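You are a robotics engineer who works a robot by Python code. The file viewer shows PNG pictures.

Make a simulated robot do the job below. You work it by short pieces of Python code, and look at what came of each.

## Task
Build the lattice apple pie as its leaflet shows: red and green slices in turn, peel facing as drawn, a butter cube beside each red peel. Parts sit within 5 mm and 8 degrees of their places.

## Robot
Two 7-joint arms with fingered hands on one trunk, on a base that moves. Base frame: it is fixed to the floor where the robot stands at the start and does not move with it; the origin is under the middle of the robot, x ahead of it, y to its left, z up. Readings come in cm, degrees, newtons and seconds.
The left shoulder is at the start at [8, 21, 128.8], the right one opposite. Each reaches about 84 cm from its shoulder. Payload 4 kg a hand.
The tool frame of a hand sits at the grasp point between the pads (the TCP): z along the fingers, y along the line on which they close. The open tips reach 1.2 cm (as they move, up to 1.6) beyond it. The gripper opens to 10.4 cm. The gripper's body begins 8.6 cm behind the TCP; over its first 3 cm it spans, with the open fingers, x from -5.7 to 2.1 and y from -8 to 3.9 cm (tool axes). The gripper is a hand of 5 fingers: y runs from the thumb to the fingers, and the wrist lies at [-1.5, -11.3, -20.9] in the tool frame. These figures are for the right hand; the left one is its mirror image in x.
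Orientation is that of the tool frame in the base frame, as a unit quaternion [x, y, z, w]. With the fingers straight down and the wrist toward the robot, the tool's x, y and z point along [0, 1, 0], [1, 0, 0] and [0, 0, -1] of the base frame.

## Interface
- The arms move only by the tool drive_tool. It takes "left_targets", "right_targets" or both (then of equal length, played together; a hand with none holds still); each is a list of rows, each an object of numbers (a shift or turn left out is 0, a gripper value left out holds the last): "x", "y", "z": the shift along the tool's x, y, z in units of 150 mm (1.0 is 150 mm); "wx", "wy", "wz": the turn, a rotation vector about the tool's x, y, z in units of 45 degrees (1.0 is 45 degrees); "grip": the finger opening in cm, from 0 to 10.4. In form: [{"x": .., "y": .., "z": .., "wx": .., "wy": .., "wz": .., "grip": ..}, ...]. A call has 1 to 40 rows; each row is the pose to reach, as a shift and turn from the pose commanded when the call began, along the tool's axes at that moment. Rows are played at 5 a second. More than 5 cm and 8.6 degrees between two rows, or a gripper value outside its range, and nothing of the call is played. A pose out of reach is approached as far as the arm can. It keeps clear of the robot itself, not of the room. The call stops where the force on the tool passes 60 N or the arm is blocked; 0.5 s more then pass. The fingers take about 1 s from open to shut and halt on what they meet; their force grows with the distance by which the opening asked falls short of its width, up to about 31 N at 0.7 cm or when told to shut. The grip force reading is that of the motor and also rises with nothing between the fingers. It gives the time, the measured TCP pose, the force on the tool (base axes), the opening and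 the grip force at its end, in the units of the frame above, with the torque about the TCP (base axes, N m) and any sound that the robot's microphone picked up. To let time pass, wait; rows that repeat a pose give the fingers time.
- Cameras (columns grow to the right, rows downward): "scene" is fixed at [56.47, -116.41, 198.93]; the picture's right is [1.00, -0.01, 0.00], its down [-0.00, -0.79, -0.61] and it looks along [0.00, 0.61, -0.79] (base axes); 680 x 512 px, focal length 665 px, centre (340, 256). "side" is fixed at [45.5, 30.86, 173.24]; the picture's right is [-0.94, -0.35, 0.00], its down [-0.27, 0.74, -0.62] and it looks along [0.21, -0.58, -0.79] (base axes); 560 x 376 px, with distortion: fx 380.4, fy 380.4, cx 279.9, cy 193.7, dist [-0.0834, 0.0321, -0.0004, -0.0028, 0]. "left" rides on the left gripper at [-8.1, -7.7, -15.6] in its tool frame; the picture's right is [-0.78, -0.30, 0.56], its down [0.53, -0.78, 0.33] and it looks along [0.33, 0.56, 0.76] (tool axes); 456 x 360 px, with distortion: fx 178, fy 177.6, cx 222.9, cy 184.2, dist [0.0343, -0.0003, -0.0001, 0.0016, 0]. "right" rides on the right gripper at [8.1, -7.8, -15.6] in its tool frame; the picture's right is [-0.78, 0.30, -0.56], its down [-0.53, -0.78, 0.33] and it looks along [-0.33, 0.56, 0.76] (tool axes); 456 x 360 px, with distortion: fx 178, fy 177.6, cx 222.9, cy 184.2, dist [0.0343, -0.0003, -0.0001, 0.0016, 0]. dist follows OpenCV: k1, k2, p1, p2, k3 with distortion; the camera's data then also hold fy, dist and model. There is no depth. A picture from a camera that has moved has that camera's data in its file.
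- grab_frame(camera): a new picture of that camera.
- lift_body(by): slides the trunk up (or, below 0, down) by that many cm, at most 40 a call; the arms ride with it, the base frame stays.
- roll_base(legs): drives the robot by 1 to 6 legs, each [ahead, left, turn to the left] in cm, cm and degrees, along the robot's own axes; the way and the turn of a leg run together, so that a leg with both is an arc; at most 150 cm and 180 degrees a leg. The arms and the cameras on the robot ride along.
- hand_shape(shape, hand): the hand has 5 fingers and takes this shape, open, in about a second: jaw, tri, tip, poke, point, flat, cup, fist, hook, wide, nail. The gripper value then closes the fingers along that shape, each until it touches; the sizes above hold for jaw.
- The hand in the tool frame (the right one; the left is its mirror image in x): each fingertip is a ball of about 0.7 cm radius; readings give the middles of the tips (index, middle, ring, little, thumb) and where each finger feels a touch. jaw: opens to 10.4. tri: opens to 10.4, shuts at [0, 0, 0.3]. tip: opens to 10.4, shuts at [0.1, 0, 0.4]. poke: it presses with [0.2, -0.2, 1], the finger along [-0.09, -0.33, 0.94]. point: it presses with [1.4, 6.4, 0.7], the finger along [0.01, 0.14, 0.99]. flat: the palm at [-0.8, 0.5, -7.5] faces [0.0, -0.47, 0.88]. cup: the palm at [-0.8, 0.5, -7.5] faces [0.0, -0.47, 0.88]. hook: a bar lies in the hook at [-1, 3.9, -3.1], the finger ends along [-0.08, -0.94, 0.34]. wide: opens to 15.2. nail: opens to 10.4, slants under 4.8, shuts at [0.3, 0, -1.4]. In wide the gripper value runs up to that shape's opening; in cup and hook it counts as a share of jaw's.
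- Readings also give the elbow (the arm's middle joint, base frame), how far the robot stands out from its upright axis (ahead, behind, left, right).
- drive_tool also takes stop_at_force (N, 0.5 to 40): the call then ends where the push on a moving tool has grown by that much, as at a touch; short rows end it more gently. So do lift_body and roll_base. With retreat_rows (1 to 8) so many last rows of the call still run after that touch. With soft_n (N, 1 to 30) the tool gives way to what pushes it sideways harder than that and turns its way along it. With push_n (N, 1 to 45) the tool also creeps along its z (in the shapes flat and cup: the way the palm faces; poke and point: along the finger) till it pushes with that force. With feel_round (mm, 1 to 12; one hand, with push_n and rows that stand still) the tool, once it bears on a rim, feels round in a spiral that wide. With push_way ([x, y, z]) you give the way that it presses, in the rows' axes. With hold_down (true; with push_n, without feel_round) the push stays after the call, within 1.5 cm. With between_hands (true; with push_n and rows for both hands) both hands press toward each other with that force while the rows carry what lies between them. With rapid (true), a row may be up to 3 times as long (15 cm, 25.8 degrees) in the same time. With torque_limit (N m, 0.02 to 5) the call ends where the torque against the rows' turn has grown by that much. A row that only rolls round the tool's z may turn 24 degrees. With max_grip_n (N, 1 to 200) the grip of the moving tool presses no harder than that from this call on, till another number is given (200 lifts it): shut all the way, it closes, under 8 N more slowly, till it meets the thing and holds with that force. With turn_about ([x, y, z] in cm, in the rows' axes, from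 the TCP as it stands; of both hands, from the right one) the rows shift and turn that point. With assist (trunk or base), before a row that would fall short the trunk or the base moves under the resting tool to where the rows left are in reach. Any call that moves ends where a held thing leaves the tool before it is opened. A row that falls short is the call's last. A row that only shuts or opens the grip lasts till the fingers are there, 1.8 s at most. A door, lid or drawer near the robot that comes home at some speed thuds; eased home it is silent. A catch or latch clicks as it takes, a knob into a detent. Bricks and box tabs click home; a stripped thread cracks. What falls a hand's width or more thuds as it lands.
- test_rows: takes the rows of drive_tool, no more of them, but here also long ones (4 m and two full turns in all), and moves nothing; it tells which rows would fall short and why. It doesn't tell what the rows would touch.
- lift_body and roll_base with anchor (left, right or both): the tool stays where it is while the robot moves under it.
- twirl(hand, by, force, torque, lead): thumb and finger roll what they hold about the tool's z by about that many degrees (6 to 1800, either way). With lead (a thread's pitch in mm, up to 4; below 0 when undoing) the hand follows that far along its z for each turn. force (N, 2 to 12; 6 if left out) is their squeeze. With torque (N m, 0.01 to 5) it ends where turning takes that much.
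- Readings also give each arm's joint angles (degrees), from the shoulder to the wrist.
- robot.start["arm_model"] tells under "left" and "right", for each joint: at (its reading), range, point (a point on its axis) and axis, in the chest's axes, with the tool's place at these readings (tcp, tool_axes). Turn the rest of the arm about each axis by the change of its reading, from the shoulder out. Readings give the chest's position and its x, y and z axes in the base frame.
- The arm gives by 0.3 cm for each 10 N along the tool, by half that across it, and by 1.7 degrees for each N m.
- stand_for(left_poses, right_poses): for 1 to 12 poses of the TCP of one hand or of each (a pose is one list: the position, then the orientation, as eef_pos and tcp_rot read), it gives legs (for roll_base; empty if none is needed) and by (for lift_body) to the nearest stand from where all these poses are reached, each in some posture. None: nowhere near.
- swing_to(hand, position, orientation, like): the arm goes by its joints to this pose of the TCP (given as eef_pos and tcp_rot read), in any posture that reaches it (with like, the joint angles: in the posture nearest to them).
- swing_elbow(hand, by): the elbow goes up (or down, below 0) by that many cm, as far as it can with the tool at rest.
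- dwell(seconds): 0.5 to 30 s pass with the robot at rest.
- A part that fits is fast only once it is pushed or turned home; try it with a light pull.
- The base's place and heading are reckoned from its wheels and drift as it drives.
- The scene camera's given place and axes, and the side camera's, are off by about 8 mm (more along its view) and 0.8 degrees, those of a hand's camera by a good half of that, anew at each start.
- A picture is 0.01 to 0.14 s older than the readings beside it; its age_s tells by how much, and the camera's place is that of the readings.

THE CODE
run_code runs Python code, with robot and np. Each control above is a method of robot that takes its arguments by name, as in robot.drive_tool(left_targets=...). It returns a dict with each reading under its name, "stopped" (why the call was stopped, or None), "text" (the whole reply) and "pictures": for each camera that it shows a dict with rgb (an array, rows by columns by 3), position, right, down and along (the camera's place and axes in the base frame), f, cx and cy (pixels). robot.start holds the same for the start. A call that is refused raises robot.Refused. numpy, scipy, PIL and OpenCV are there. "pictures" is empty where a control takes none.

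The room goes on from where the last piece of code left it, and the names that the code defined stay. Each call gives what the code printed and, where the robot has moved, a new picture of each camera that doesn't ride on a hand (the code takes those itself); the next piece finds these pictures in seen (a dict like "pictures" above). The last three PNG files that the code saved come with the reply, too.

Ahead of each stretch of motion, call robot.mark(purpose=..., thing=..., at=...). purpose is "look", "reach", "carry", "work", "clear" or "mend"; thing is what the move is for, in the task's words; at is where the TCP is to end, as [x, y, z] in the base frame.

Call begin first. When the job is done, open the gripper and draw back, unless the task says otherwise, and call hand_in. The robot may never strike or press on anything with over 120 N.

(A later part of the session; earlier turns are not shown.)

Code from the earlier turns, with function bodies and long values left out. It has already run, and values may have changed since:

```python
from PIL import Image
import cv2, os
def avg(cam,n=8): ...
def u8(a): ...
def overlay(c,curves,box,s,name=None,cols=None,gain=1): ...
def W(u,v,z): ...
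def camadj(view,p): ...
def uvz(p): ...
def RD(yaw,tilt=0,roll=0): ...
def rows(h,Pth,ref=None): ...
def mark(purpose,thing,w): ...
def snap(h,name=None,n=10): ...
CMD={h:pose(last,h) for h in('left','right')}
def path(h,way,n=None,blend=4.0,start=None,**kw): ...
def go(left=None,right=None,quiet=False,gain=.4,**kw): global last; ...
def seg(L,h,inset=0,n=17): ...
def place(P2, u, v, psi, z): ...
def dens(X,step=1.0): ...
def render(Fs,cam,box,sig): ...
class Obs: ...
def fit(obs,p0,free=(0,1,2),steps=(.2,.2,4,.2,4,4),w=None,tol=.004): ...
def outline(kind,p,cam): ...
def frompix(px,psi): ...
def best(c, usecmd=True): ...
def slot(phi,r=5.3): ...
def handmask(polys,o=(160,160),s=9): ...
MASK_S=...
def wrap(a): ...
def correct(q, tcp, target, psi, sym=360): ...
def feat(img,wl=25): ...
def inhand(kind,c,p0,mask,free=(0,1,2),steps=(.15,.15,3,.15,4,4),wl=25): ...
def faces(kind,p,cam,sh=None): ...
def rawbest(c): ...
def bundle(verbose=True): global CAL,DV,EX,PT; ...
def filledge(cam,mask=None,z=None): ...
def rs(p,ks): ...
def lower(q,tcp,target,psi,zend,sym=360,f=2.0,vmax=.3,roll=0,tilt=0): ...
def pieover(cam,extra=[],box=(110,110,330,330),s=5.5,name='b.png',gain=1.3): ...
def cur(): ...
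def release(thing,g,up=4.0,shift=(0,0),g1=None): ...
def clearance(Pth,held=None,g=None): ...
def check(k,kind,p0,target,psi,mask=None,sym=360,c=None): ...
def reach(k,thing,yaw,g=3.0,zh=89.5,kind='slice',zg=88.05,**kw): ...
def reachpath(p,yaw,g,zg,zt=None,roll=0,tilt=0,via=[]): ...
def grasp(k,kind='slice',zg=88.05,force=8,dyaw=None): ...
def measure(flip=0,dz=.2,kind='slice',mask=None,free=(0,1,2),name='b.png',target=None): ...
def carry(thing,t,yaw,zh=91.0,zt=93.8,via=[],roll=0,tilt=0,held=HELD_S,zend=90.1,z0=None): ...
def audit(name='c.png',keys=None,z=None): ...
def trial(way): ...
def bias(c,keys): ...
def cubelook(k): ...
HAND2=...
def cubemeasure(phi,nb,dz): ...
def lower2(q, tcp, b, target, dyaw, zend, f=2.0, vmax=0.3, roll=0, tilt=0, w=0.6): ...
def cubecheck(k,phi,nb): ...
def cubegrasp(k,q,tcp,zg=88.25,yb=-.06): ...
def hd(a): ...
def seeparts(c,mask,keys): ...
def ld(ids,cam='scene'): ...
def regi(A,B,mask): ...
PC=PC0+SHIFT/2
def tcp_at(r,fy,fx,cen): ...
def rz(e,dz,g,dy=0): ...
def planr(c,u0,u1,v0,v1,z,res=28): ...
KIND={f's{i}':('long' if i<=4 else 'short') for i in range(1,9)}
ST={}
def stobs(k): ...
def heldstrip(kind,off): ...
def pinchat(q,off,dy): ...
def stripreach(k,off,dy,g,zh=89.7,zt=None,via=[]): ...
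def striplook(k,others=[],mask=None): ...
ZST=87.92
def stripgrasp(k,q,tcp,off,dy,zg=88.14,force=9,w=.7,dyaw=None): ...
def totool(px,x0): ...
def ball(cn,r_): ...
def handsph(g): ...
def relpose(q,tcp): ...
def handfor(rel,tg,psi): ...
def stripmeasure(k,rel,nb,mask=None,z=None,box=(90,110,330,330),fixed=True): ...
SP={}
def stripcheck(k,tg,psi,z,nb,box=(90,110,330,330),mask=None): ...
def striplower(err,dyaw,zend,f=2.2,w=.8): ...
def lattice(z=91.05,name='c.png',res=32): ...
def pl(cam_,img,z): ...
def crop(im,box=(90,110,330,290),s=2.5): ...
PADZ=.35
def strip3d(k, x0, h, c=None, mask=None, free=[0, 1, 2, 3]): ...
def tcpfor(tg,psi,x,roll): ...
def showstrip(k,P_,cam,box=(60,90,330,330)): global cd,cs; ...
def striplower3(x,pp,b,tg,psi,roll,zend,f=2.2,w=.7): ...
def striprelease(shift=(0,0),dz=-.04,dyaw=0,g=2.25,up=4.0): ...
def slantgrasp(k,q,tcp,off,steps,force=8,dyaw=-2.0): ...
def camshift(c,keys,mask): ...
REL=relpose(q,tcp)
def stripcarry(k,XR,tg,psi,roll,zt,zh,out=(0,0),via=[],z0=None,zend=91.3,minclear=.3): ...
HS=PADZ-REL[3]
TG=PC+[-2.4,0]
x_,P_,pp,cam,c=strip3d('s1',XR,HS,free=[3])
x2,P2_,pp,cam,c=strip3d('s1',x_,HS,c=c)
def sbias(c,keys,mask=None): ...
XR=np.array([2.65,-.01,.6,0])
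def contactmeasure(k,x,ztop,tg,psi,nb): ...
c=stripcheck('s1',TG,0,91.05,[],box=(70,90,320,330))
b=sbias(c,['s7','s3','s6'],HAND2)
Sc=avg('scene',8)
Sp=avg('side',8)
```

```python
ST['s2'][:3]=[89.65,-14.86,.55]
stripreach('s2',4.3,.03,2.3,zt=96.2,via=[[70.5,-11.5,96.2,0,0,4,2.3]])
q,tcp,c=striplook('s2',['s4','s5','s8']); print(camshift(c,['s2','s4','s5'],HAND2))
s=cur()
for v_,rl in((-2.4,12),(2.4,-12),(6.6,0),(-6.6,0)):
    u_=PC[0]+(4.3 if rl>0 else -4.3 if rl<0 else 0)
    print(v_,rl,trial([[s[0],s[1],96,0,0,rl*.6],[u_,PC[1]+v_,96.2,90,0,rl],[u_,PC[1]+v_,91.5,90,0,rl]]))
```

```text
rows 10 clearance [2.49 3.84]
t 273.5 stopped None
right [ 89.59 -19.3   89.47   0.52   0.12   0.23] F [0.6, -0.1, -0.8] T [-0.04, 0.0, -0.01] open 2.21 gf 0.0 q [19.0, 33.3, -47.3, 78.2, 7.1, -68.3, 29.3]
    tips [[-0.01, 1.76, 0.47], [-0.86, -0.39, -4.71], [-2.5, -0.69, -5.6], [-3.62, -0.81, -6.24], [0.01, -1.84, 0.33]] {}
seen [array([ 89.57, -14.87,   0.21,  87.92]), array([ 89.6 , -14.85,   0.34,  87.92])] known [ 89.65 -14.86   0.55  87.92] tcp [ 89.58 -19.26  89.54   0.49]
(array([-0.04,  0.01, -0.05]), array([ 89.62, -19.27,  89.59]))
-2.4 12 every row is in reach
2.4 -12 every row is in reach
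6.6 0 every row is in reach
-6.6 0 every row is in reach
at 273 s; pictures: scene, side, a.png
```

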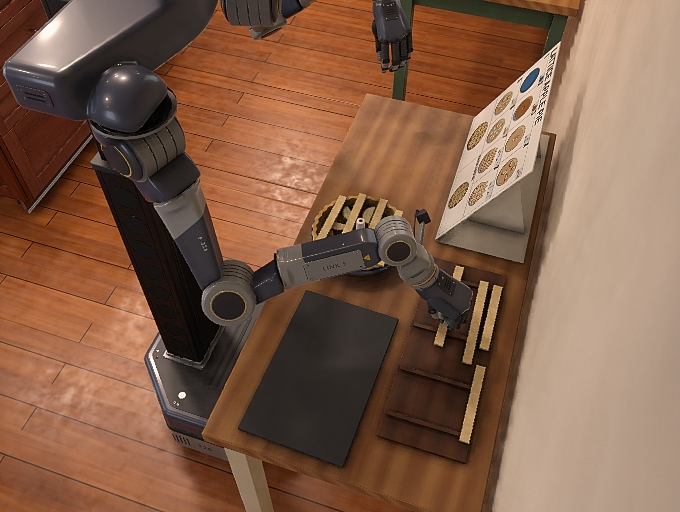

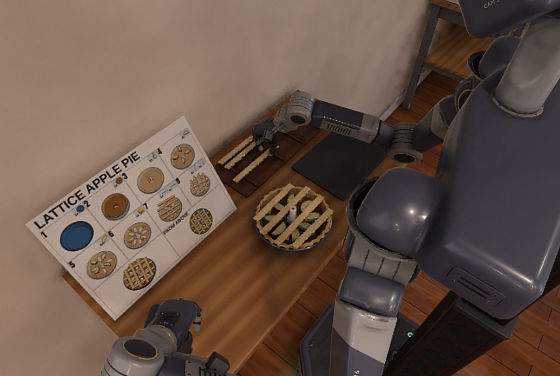

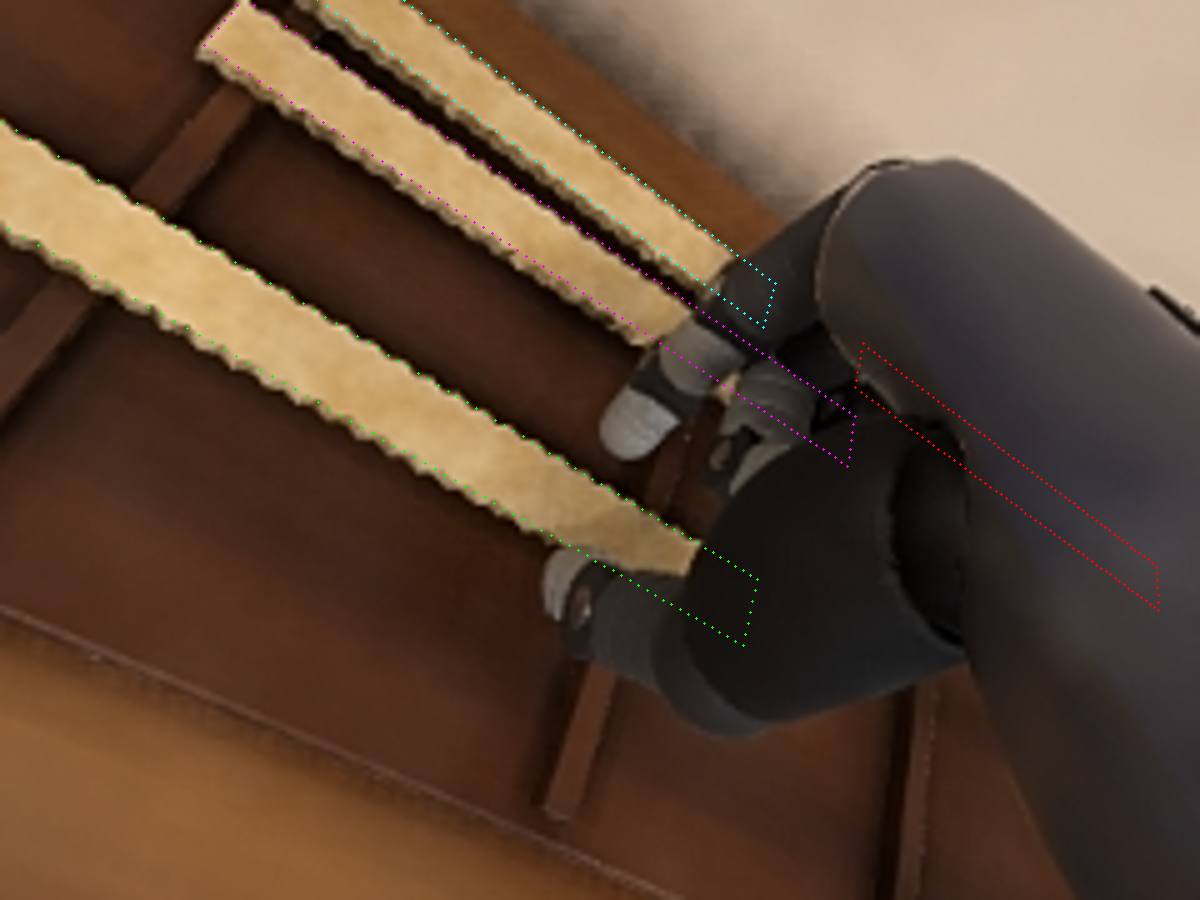

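```python
tcp[2]+=.03
r=stripgrasp('s2',q,tcp,4.35,.03,force=10,zg=88.08)
def heldcheck(k,q,refs):
    c0=snap('right',n=6); q=np.array(q); sh_=np.zeros(3)
    if refs: sh_,tr_=camshift(c0,refs,MASK_S); print('shift',sh_,'true tcp',tr_)
    q[3]=ZST+.7*sh_[2]
    for st_ in((.2,.1,1.5,.1,1,1),(.1,.1,.5,.1,1,1)): q,tcp,cam=inhand(KIND[k],c0,q,MASK_S,wl=None,steps=st_)
    rel=relpose(q,tcp); print(q,tcp,'rel',rel); overlay(cam,[outline(KIND[k],q,cam)],(60,90,300,280),5,'a.png',gain=1.3)
    a=np.radians(rel[2]); return np.array([rel[0]*np.cos(a)-rel[1]*np.sin(a),rel[1]*np.cos(a)+rel[0]*np.sin(a),rel[2],0]),PADZ-rel[3]
XR,HS=heldcheck('s2',q,['s4','s5']); print(XR,HS)
assert .02<HS<.42
s=cur(); TG=PC+[0,-2.4]
mark('carry','pastry strip',[TG[0]+4.35,TG[1],91.7])
r=go(right=np.array([rz(s,.5,0),rz(s,1.6,0),rz(s,2.5,0)]))
x_,P_,pp,cam,c=strip3d('s2',XR+[0,0,0,5],HS,free=[3]); print('sag only',x_)
x2,P2_,pp,cam,c=strip3d('s2',x_,HS,c=c); print('free',x2,P2_,pp)
Sc=avg('scene',5); cs=camadj(('scene',Sc,0),CAL)
overlay(cam,[outline('long',P_,cam)],(60,90,300,280),5,'a.png',gain=1.2); overlay(cs,[outline('long',P_,cs)],(415,250,485,360),9,'b.png',gain=1.2)
```

```text
move [ 0.01  0.04 -1.5  -0.15 -0.05 -0.09]
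t 275.4 stopped None
right [ 89.73 -19.11  88.08   0.52   0.19   0.13] F [-0.3, 0.4, 0.4] T [0.01, 0.0, 0.0] open 1.43 gf 10.2 q [18.8, 32.4, -47.4, 76.3, 6.3, -65.9, 29.5]
    tips [[0.16, 1.22, 0.37], [-0.95, -0.27, -5.2], [-2.47, -0.64, -5.91], [-3.61, -0.77, -6.52], [-0.03, -1.61, 0.23]] {'right_touch': [[0.14, 0.68, 0.36], None, None, None, [-0.07, -1.03, 0.32]]}
shift [-0.06  0.11  0.01] true tcp [ 89.73 -19.27  88.11]
[ 89.44 -14.79   1.9   87.93] [ 89.66 -19.16  88.12   0.54] rel [ 4.37 -0.18  1.36  0.2 ]
[ 4.37 -0.08  1.36  0.  ] 0.1536221892191122
t 276.6 stopped None
right [ 89.71 -19.03  90.65   0.68   0.21   0.3 ] F [0.0, 0.5, -0.3] T [0.0, 0.0, 0.0] open 1.33 gf 10.0 q [18.3, 34.1, -46.5, 79.1, 7.3, -70.1, 29.2]
    tips [[0.16, 1.22, 0.37], [-0.79, -0.22, -5.94], [-2.43, -0.46, -6.49], [-3.71, -0.6, -7.14], [-0.03, -1.44, 0.28]] {'right_touch': [[0.13, 0.7, 0.46], None, None, None, [-0.05, -0.95, 0.27]]}
sag only [ 4.37 -0.08  1.36  5.38]
free [ 4.42 -0.05  0.8   6.38] [ 89.57 -14.65   1.39  89.91  -6.38   0.  ] [ 89.73 -19.04  90.25   0.59]
at 277 s; pictures: scene, side, a.png, b.png
```

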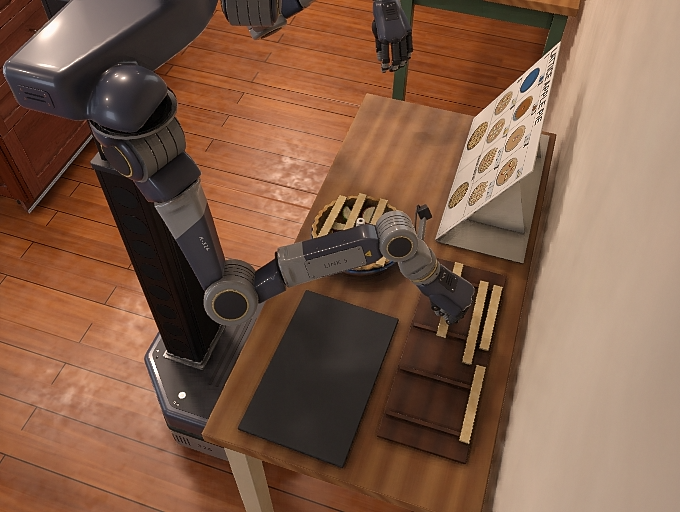

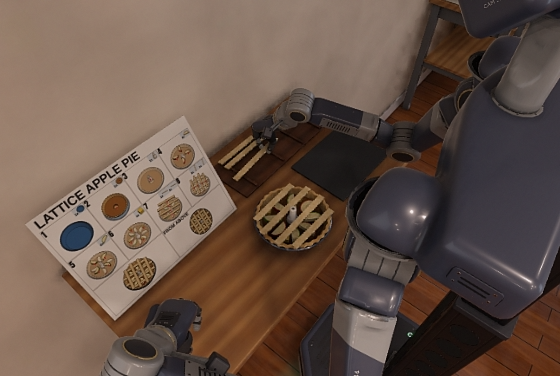

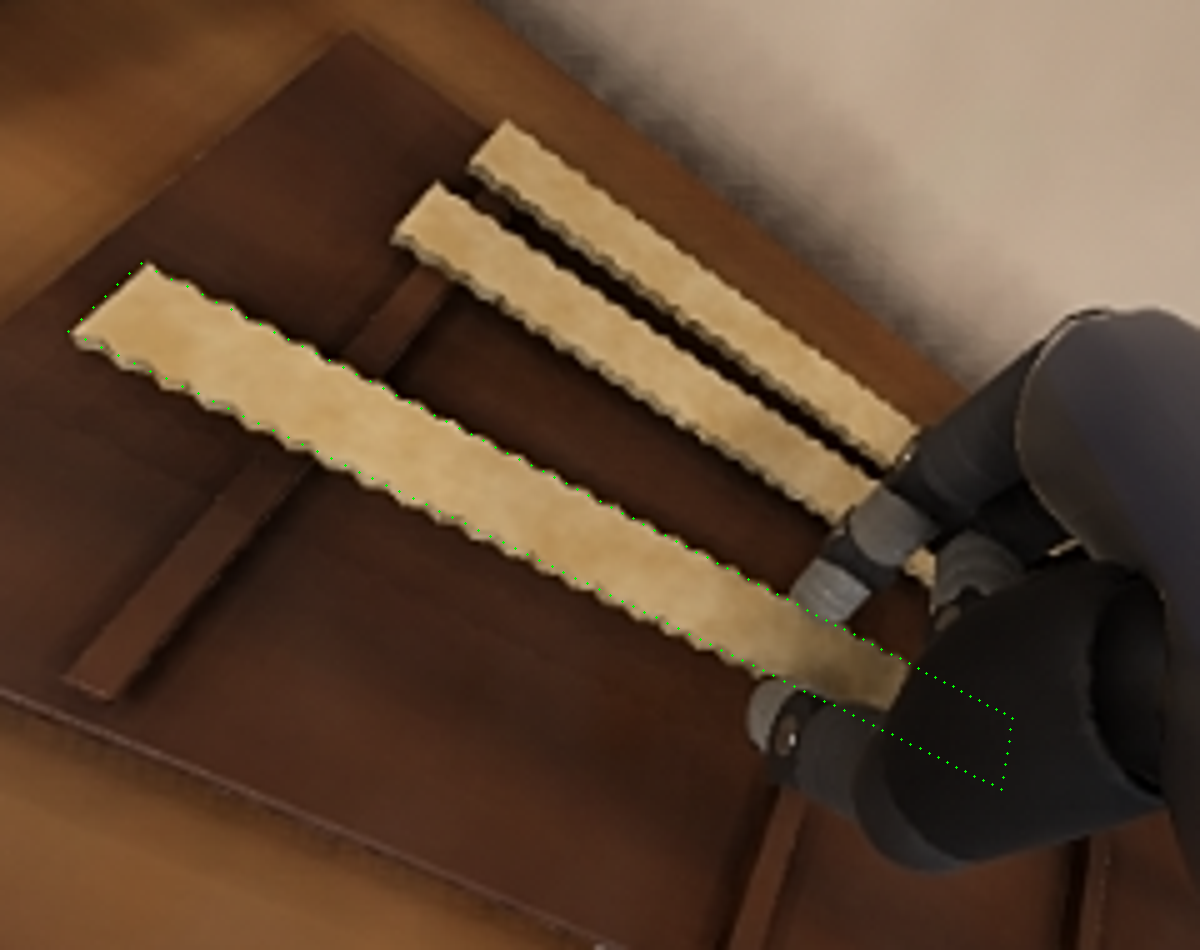

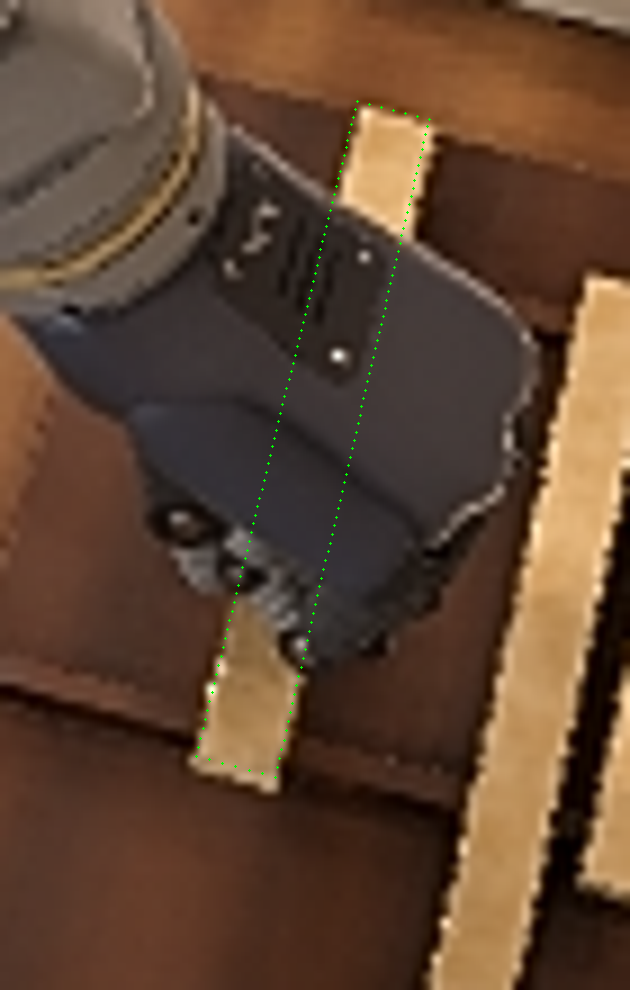

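```python
def leafclear(Pth,H_):
    m=1e9
    for w in np.vstack([np.linspace(a,b_,4) for a,b_ in zip(Pth[:-1],Pth[1:])]):
        X=np.array([uvz(x) for x in W(*w[:3])+H_[::4,:3]@RD(w[3],0,0).T]); m=min(m,np.hypot(np.maximum(0,82.9-X[:,0]),np.maximum(0,1.3-X[:,1])).min())
    return m
def stripcarry(k,XR,tg,psi,roll,zt,zh,out=(0,0),via=[],z0=None,zend=91.3,minclear=.3):
    t,yaw=tcpfor(np.array(tg)+out,psi,XR,roll); s=cur()
    way=[[s[0],s[1],z0 or zt-.3,s[3],0,roll*.7,0]]+via+[[*t,zt,yaw,0,roll*.95,0],[*t,zh,yaw,0,roll,0]]
    Pth=path('right',way,blend=[3.5]+[6]*len(via)+[1.6]); ch=clearance(Pth,g=1.5); lv=Pth.copy(); lv[:,5]=0; H_=heldstrip(KIND[k],XR[0]); a=np.radians(XR[2]); H_[:,1]-=H_[:,0]*np.sin(a)
    cl=clearance(lv,H_,g=1.5); lf=leafclear(Pth,H_); print('rows',len(Pth),'hand clearance',ch,'strip clearance',cl,'leaflet',round(lf,1))
    tr=robot.test_rows(right_targets=rows('right',Pth,CMD['right']))
    if 'every row is in reach' not in tr['text'] or min(cl.min(),ch.min())<minclear or lf<1.5: print(tr['text']); print(Pth.round(1)); raise RuntimeError('not played')
    mark('carry','pastry strip',[*t,zend]); return go(right=Pth)
XR=np.array([4.39,-.06,1.0,0])
r=stripcarry('s2',XR,TG,90,10.5,96.4,93.0,out=(0,-.15),zend=91.7,z0=95.5)
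x_,P_,pp,cam,c=strip3d('s2',XR,HS,free=[3]); print('sag only',x_)
x2,P2_,pp,cam,c=strip3d('s2',x_,HS,c=c); print('free',x2,P2_,pp)
showstrip('s2',P2_,cam,box=(50,60,320,330))
```

```text
rows 16 hand clearance [2.81 3.23] strip clearance [0.69 1.7 ] leaflet 5.1
t 280.3 stopped None
right [72.07 -7.16 92.88 88.84  0.01 10.13] F [0.6, 0.2, -0.3] T [-0.02, 0.0, 0.0] open 1.33 gf 9.9 q [20.1, 36.6, -53.9, 83.4, 64.2, -87.6, -45.5]
    tips [[0.16, 1.22, 0.37], [-0.79, -0.22, -5.94], [-2.43, -0.46, -6.49], [-3.71, -0.6, -7.14], [-0.03, -1.44, 0.28]] {'right_touch': [[0.12, 0.75, 0.48], None, None, None, [0.04, -1.02, 0.28]]}
sag only [ 4.39 -0.06  1.   -3.33]
free [ 4.62 -0.05  1.77 -4.61] [67.35 -7.31 90.55 93.11  4.61  0.  ] [71.96 -7.22 92.58 88.78]
at 280 s; pictures: scene, side, b.png, c.png
```

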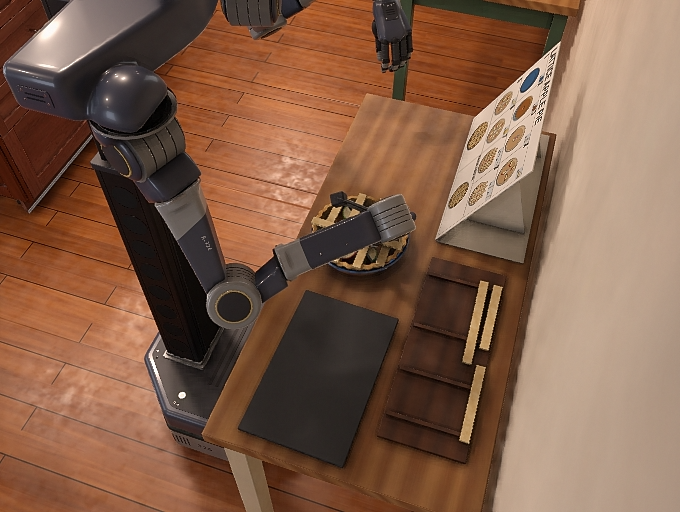

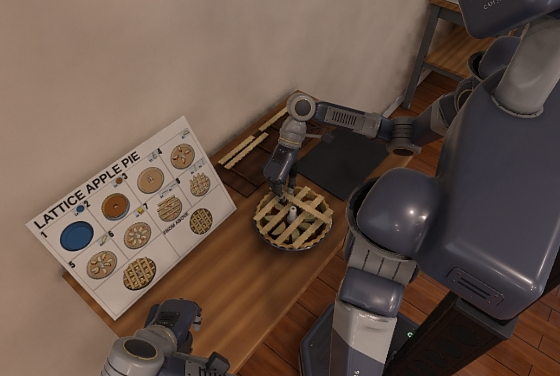

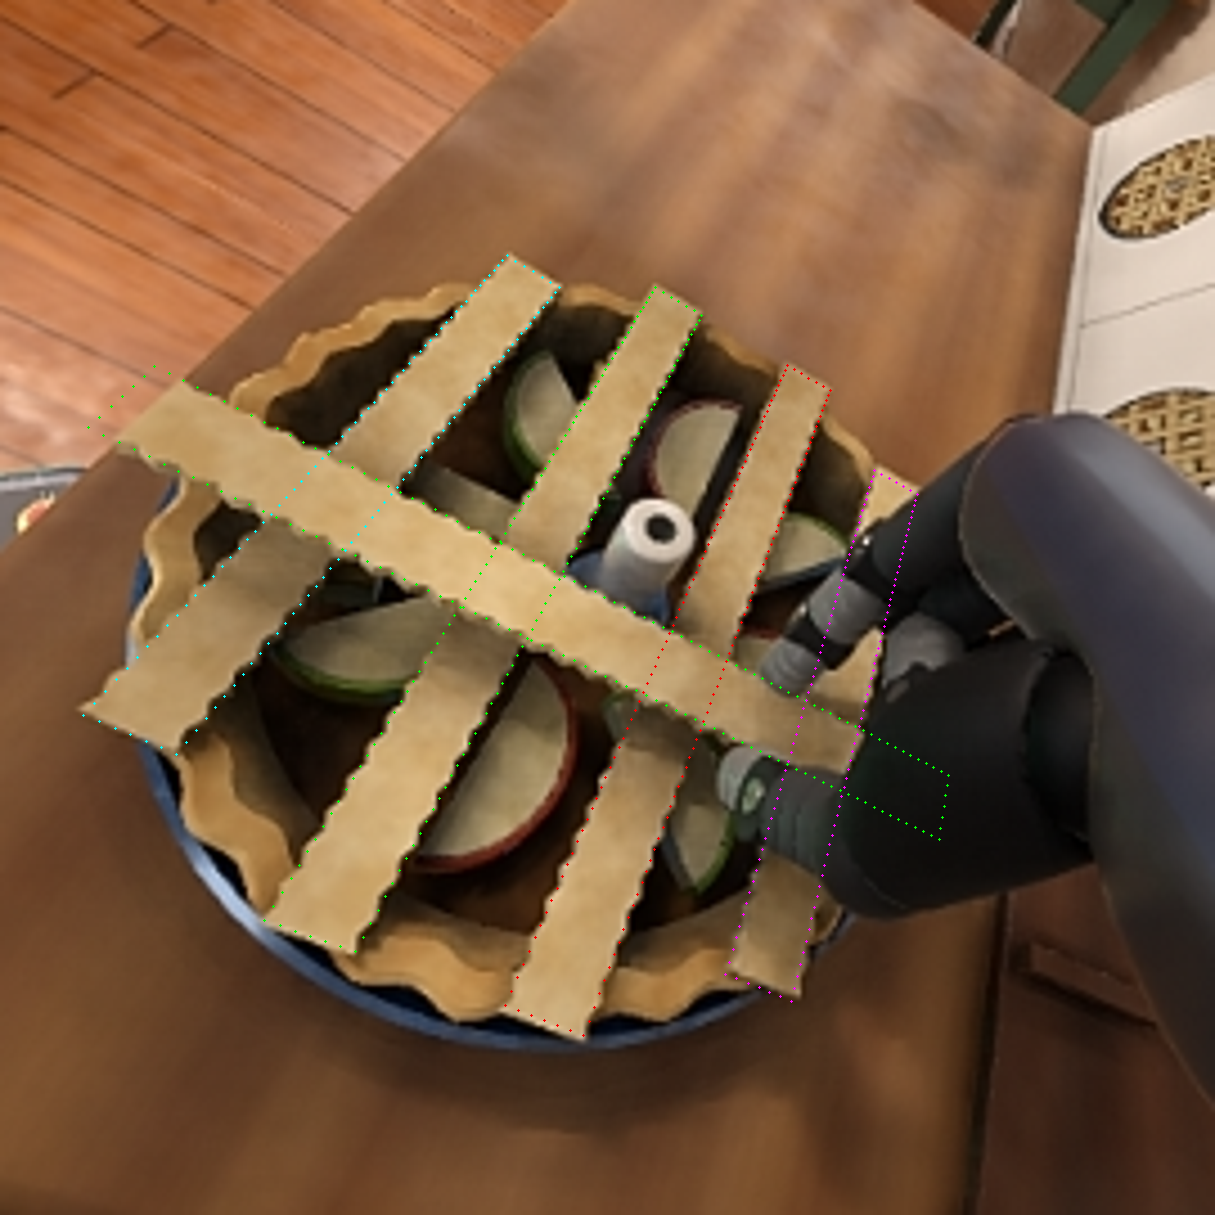

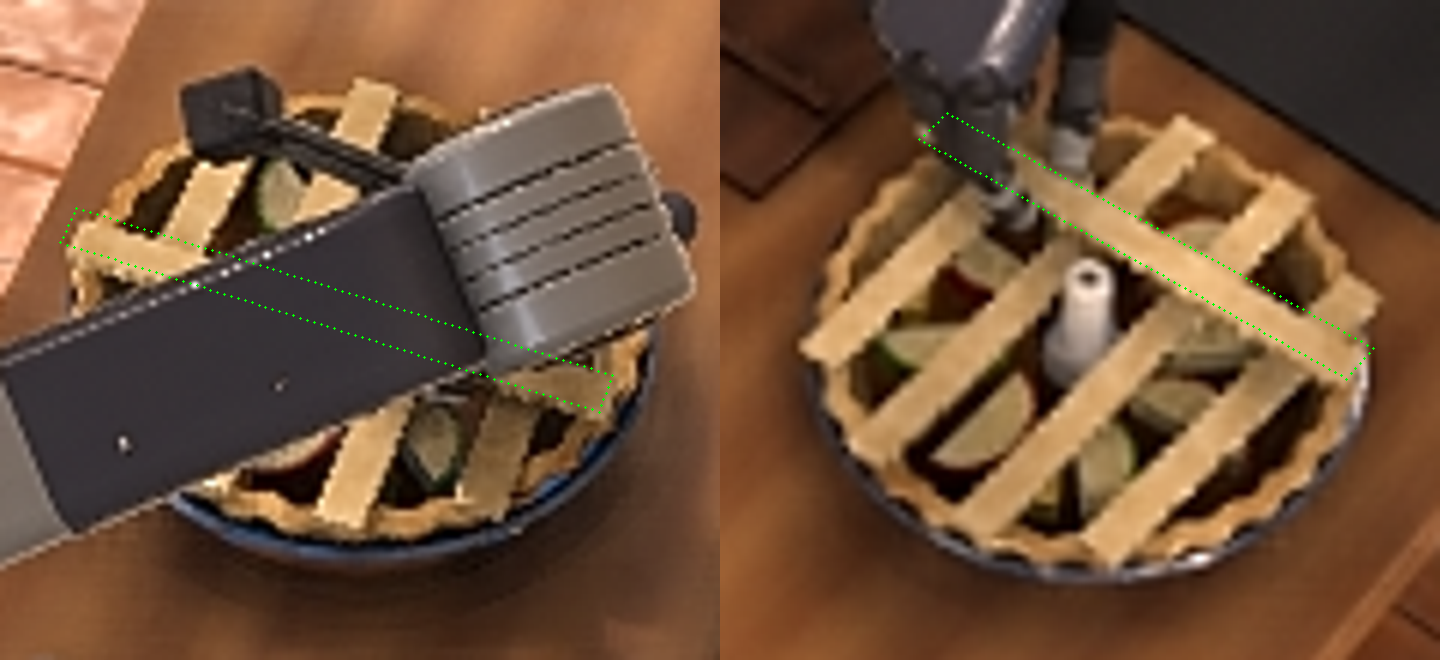

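```python
def hue(img):
    a=cv2.GaussianBlur(img,(0,0),.4)+3; gr=a[...,1]/a[...,0]; v=a.mean(-1); f=np.clip((gr-.715)/.085,0,1)*np.clip((v-25)/55,0,1)
    return np.stack([f*160,.35*a[...,1],.2*a[...,2]],-1).astype(np.float32)
im=c['rgbf']; print([(im[y_,x_0][1]/im[y_,x_0][0]).round(2) for x_0,y_ in((88,155),(130,175),(120,130),(75,140),(88,185),(150,140),(100,205))])
ch=dict(c); ch['rgbf']=hue(c['rgbf'])
x_,P_,pp,cam,_=strip3d('s2',XR+[0,0,0,-1],HS,c=ch,free=[2,3]); print('yaw+sag',x_,P_,pp)
x2,P2_,pp,cam,_=strip3d('s2',x_,HS,c=ch); print('free',x2,P2_)
showstrip('s2',P_,cam,box=(50,60,320,330))
b=sbias(ch,['s7','s1','s3','s6'])
Image.fromarray(cv2.resize(u8(ch['rgbf'][60:330,50:320,0]*1.5),None,fx=3,fy=3)).save('a.png')
```

```text
[np.float32(0.8), np.float32(0.83), np.float32(0.66), np.float32(0.69), np.float32(0.76), np.float32(0.83), np.float32(0.8)]
yaw+sag [ 4.39 -0.06  0.73 -2.52] [67.57 -7.24 89.5  92.93  2.52  0.  ] [71.96 -7.22 92.58 88.78]
free [ 4.44 -0.    1.   -2.26] [67.53 -7.2  89.78 92.91  2.26  0.  ]
strip bias mm [[-0.7, 0.8], [-0.8, -1.0], [-0.0, -0.8], [1.0, 1.7]]
at 280 s; pictures: b.png, c.png, a.png
```

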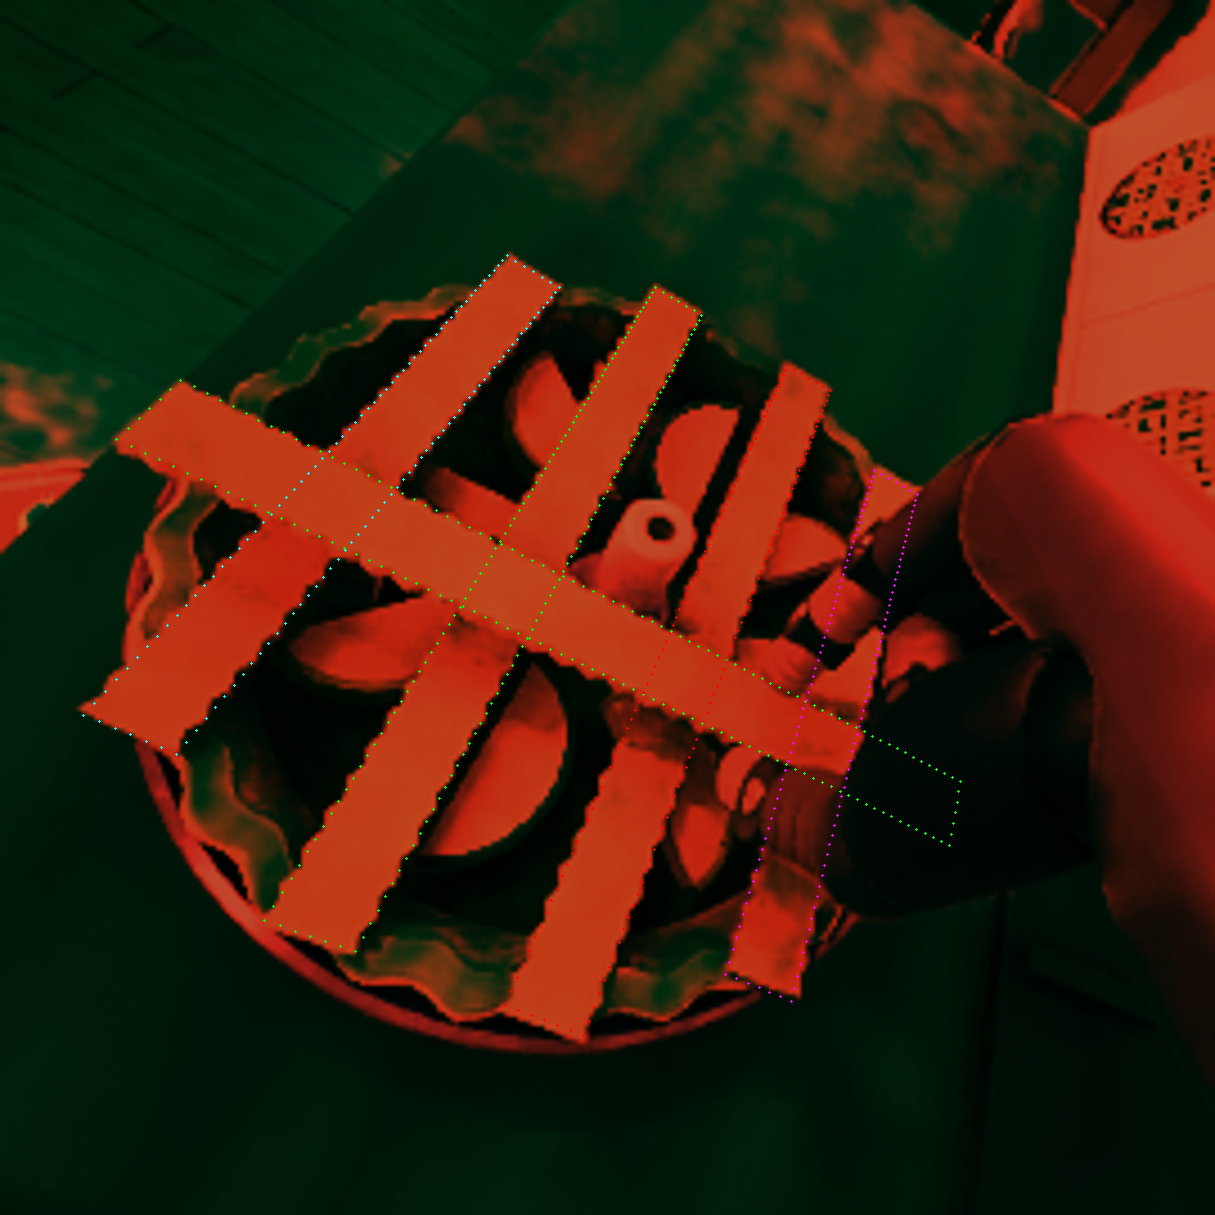

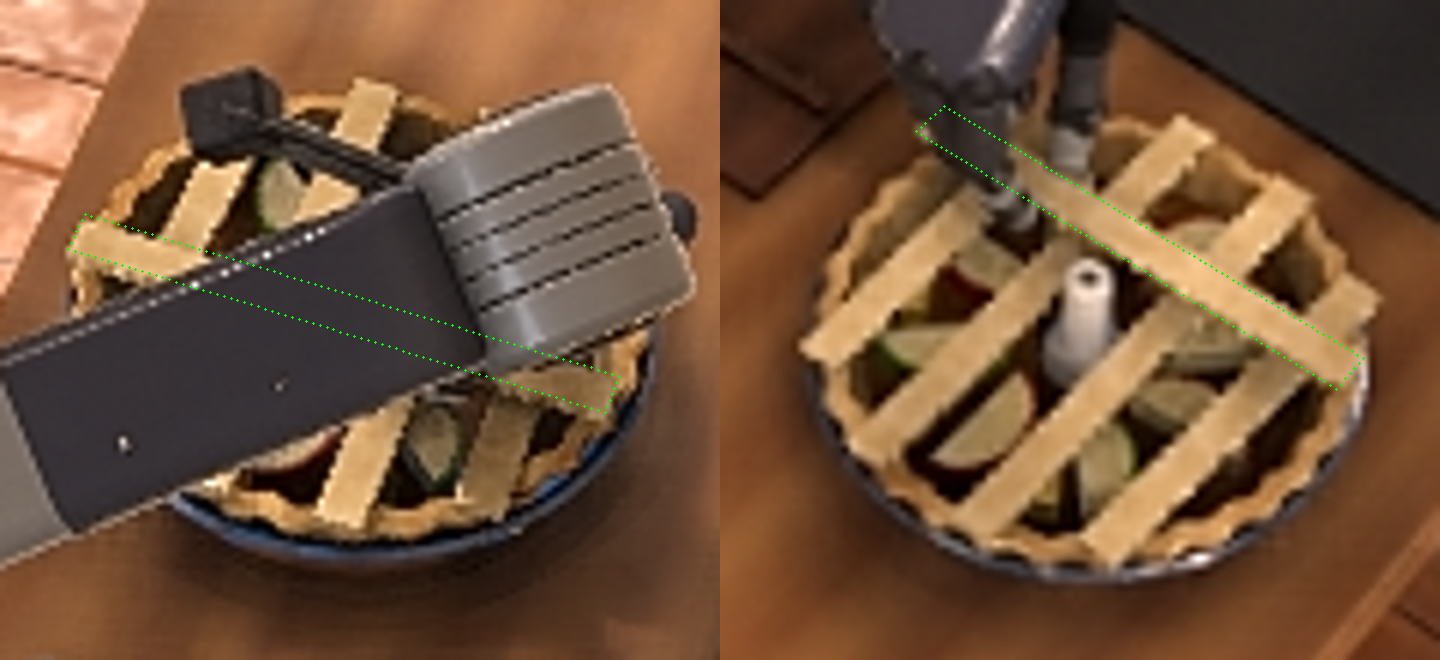

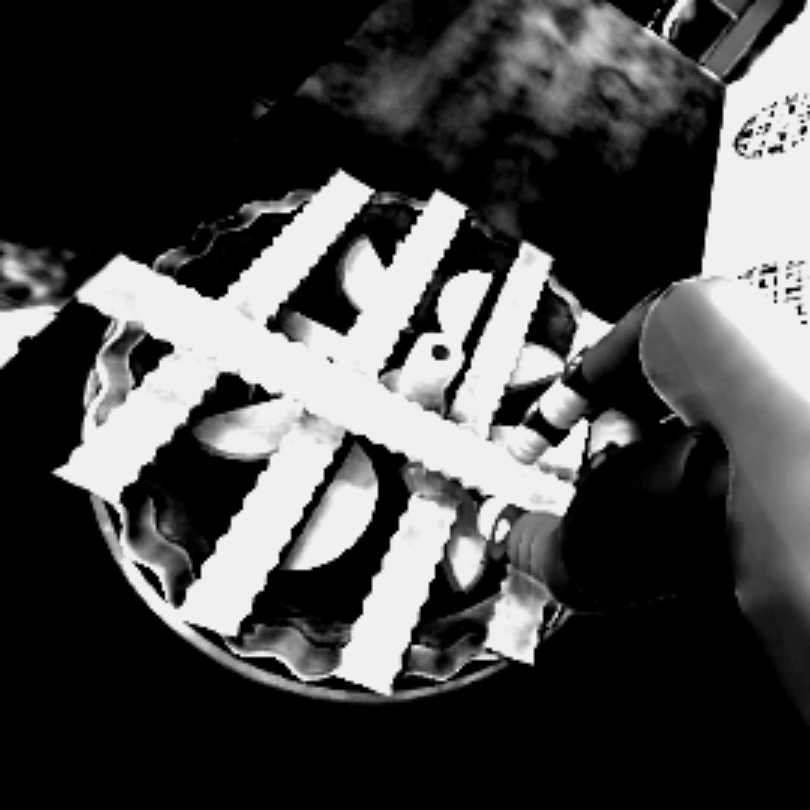

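```python
XR=np.array([4.41,-.03,.75,0]); b=np.array([-.04,0.]); ZU=91.48
r=striplower3(XR,pp,b,TG,90,8.2,91.58)
def huec(c): ch=dict(c); ch['rgbf']=hue(c['rgbf']); return ch
def contactmeasure(k,x,ztop,tg,psi,nb):
    c=snap('right',n=8); ch=huec(c); p,R,cam0=best(c); pp=uvz(p+R@[0,0,PADZ]); x=np.array(x,float); x[3]=0
    x1,P_,pp,cam,_=strip3d(k,x,ztop-pp[2],c=ch,free=[0,1,2]); b=sbias(ch,nb) if nb else np.zeros(2); err=P_[:2]-b-tg
    print('in hand',x1,'pinch',pp,'error',err.round(2),round(P_[2]-psi,2)); showstrip(k,P_,cam0,box=(50,60,320,330)); return err,P_[2]-psi,c
err,ea_,c=contactmeasure('s2',XR,ZU,TG,90,['s7','s1','s3'])
```

```text
move [-0.07  0.19] 0.4
t 282.1 stopped stopped in row 6 (right hand): the force on the tool changed by as much as was asked; the commanded pose now lies on the row's line, as far along as the tool got
right [71.98 -7.03 91.56 89.11  0.05  8.49] F [0.6, -0.4, 0.8] T [0.01, 0.0, -0.01] open 1.33 gf 10.0 q [20.4, 34.9, -54.7, 83.6, 62.1, -85.6, -47.3]
    tips [[0.16, 1.22, 0.37], [-0.79, -0.22, -5.94], [-2.43, -0.46, -6.49], [-3.71, -0.6, -7.14], [-0.03, -1.44, 0.28]] {'right_touch': [[0.12, 0.74, 0.45], None, None, None, [-0.09, -0.99, 0.24]]}
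strip bias mm [[-1.4, -0.6], [-1.0, -1.7], [-0.7, -1.9]]
in hand [ 4.41 -0.01  0.93  0.  ] pinch [71.9  -7.04 91.29 89.05] error [0.08 0.16] -0.02
at 282 s; pictures: scene, side, b.png, c.png
```

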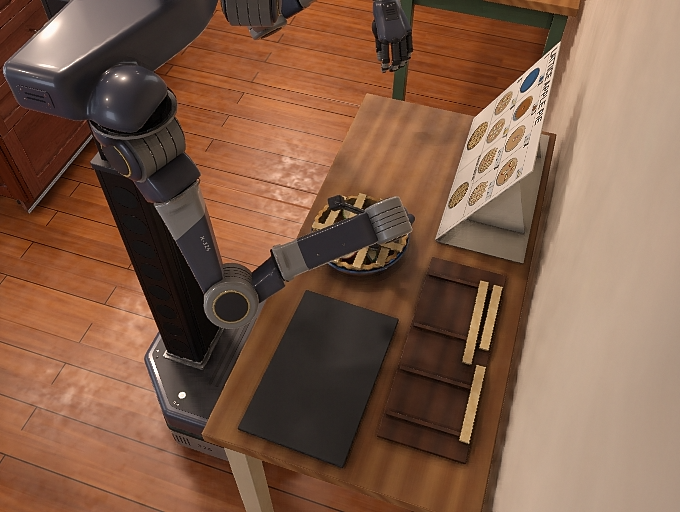

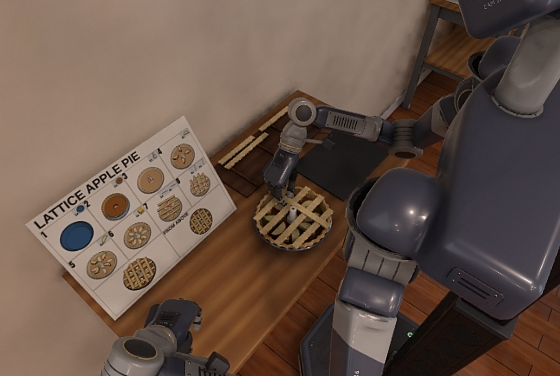

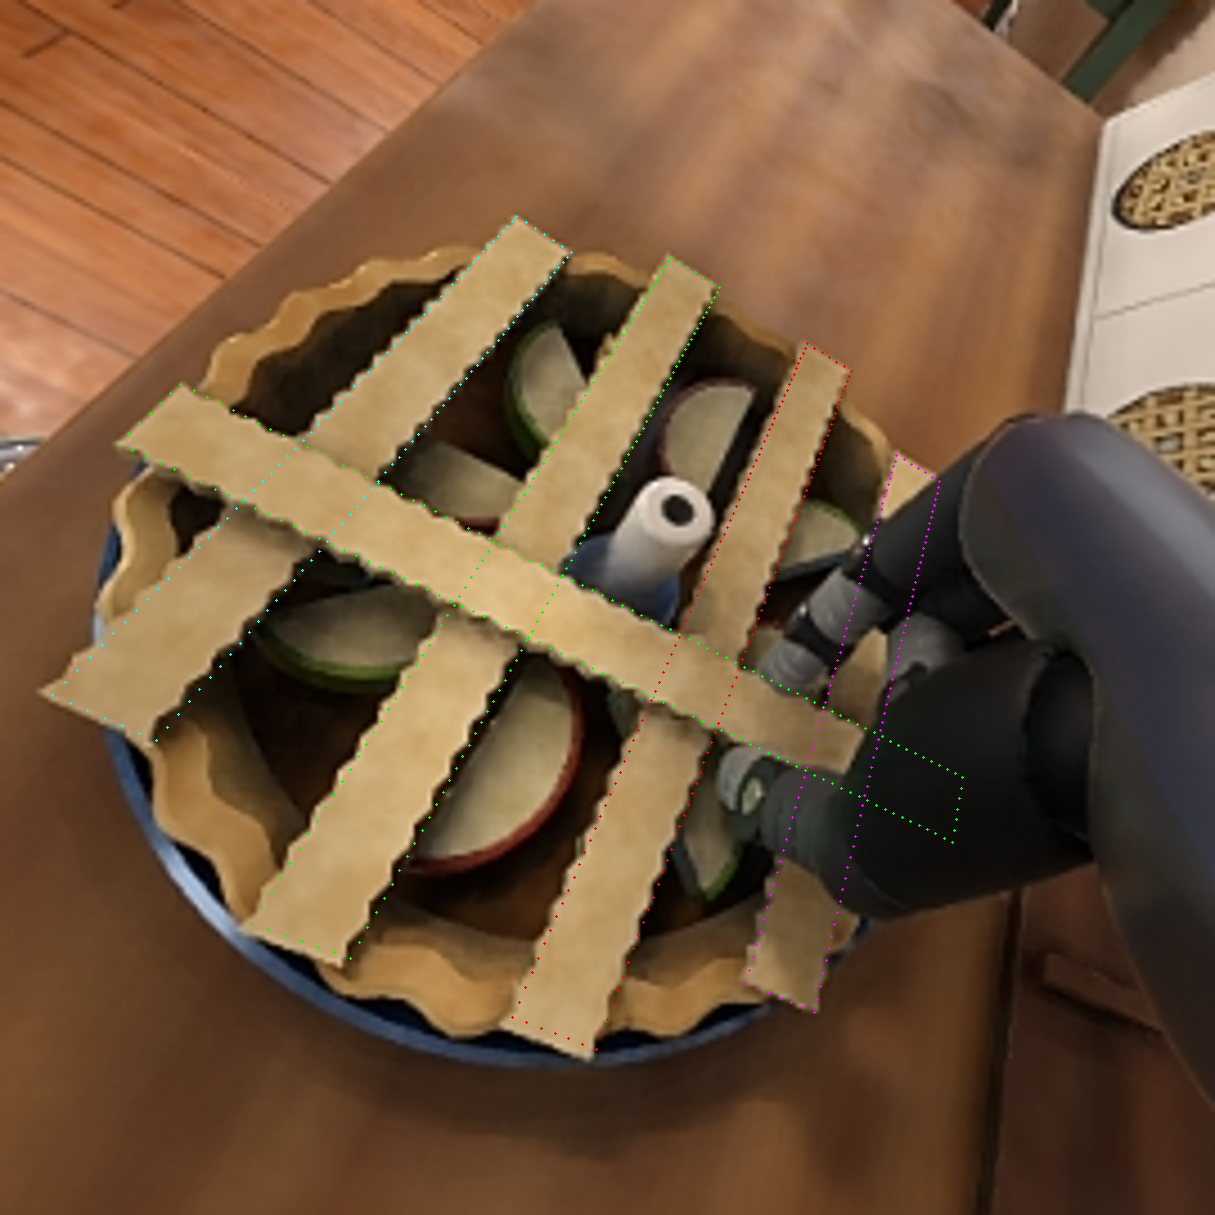

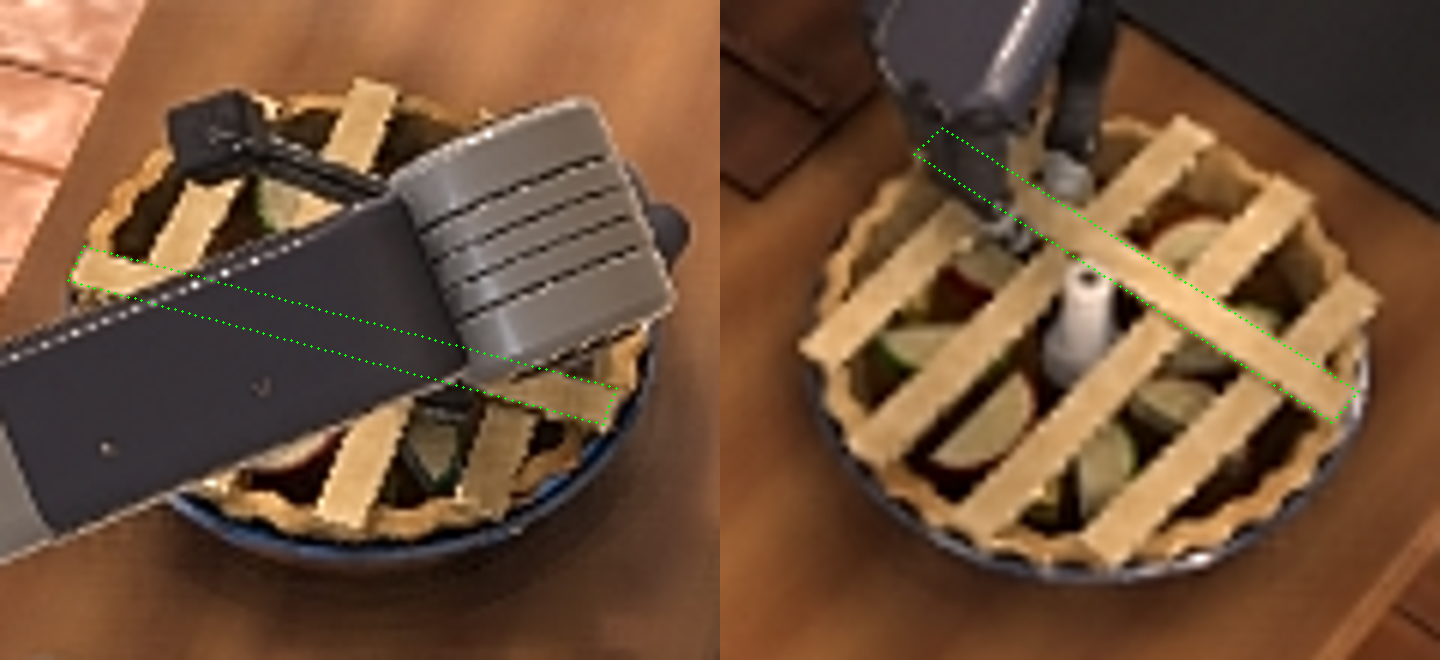

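```python
def stripcheck(k,tg,psi,z,nb,box=(60,70,320,330),mask=None):
    c=snap('right',n=8); ch=huec(c); kind=KIND[k]; q0=np.r_[tg,psi,z]; mask=HAND2 if mask is None else mask
    q,tcp,_=inhand(kind,ch,q0,mask,wl=None,steps=(.1,.1,.6,.1,1,1)); b=sbias(ch,nb,mask) if nb else np.zeros(2); cam=best(c)[2]
    print(k,'raw error mm',((q[:2]-tg)*10).round(1),'corrected',((q[:2]-b-tg)*10).round(1),'deg',round(q[2]-psi,1)); q1=q.copy(); q1[:2]-=.5*b; SP[k]=(kind,q1,q0)
    overlay(cam,[outline(kind,q,cam)]+[outline(SP[j][0],SP[j][1],cam) for j in SP if j!=k],box,4.5,'b.png',gain=1.2); return c
def striprelease(g=2.25,up=4.0,dz=0):
    s=cur(); e=s.copy(); e[2]+=dz; mark('clear','pastry strip',[e[0],e[1],e[2]+up])
    return go(right=np.array([rz(e,0,g),rz(e,.2,g),rz(e,.8,g),rz(e,1.9,g),rz(e,up*.75+.3,g),rz(e,up,g)]))
r=striprelease(up=3.8)
c=stripcheck('s2',TG,90,ZU,['s7','s1','s3'])
Sc=avg('scene',8); Sp=avg('side',8); cs=camadj(('scene',Sc,0),CAL); cd=camadj(('side',Sp,0),CAL); lattice(91.3)
```

```text
t 284.3 stopped None
right [72.01 -6.93 95.36 89.11  0.15  8.35] F [0.1, -1.0, 0.5] T [-0.02, 0.03, 0.03] open 2.13 gf 0.0 q [19.3, 38.1, -52.8, 87.3, 64.0, -89.4, -42.4]
    tips [[0.05, 1.81, 0.41], [-0.81, -0.28, -4.69], [-2.41, -0.67, -5.53], [-3.57, -0.91, -6.17], [0.03, -1.94, 0.29]] {}
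strip bias mm [[0.1, -0.4], [0.3, -2.1], [0.9, -2.0]]
s2 raw error mm [0.3 1. ] corrected [-0.   3.1] deg -0.4
at 284 s; pictures: scene, side, b.png, c.png
```

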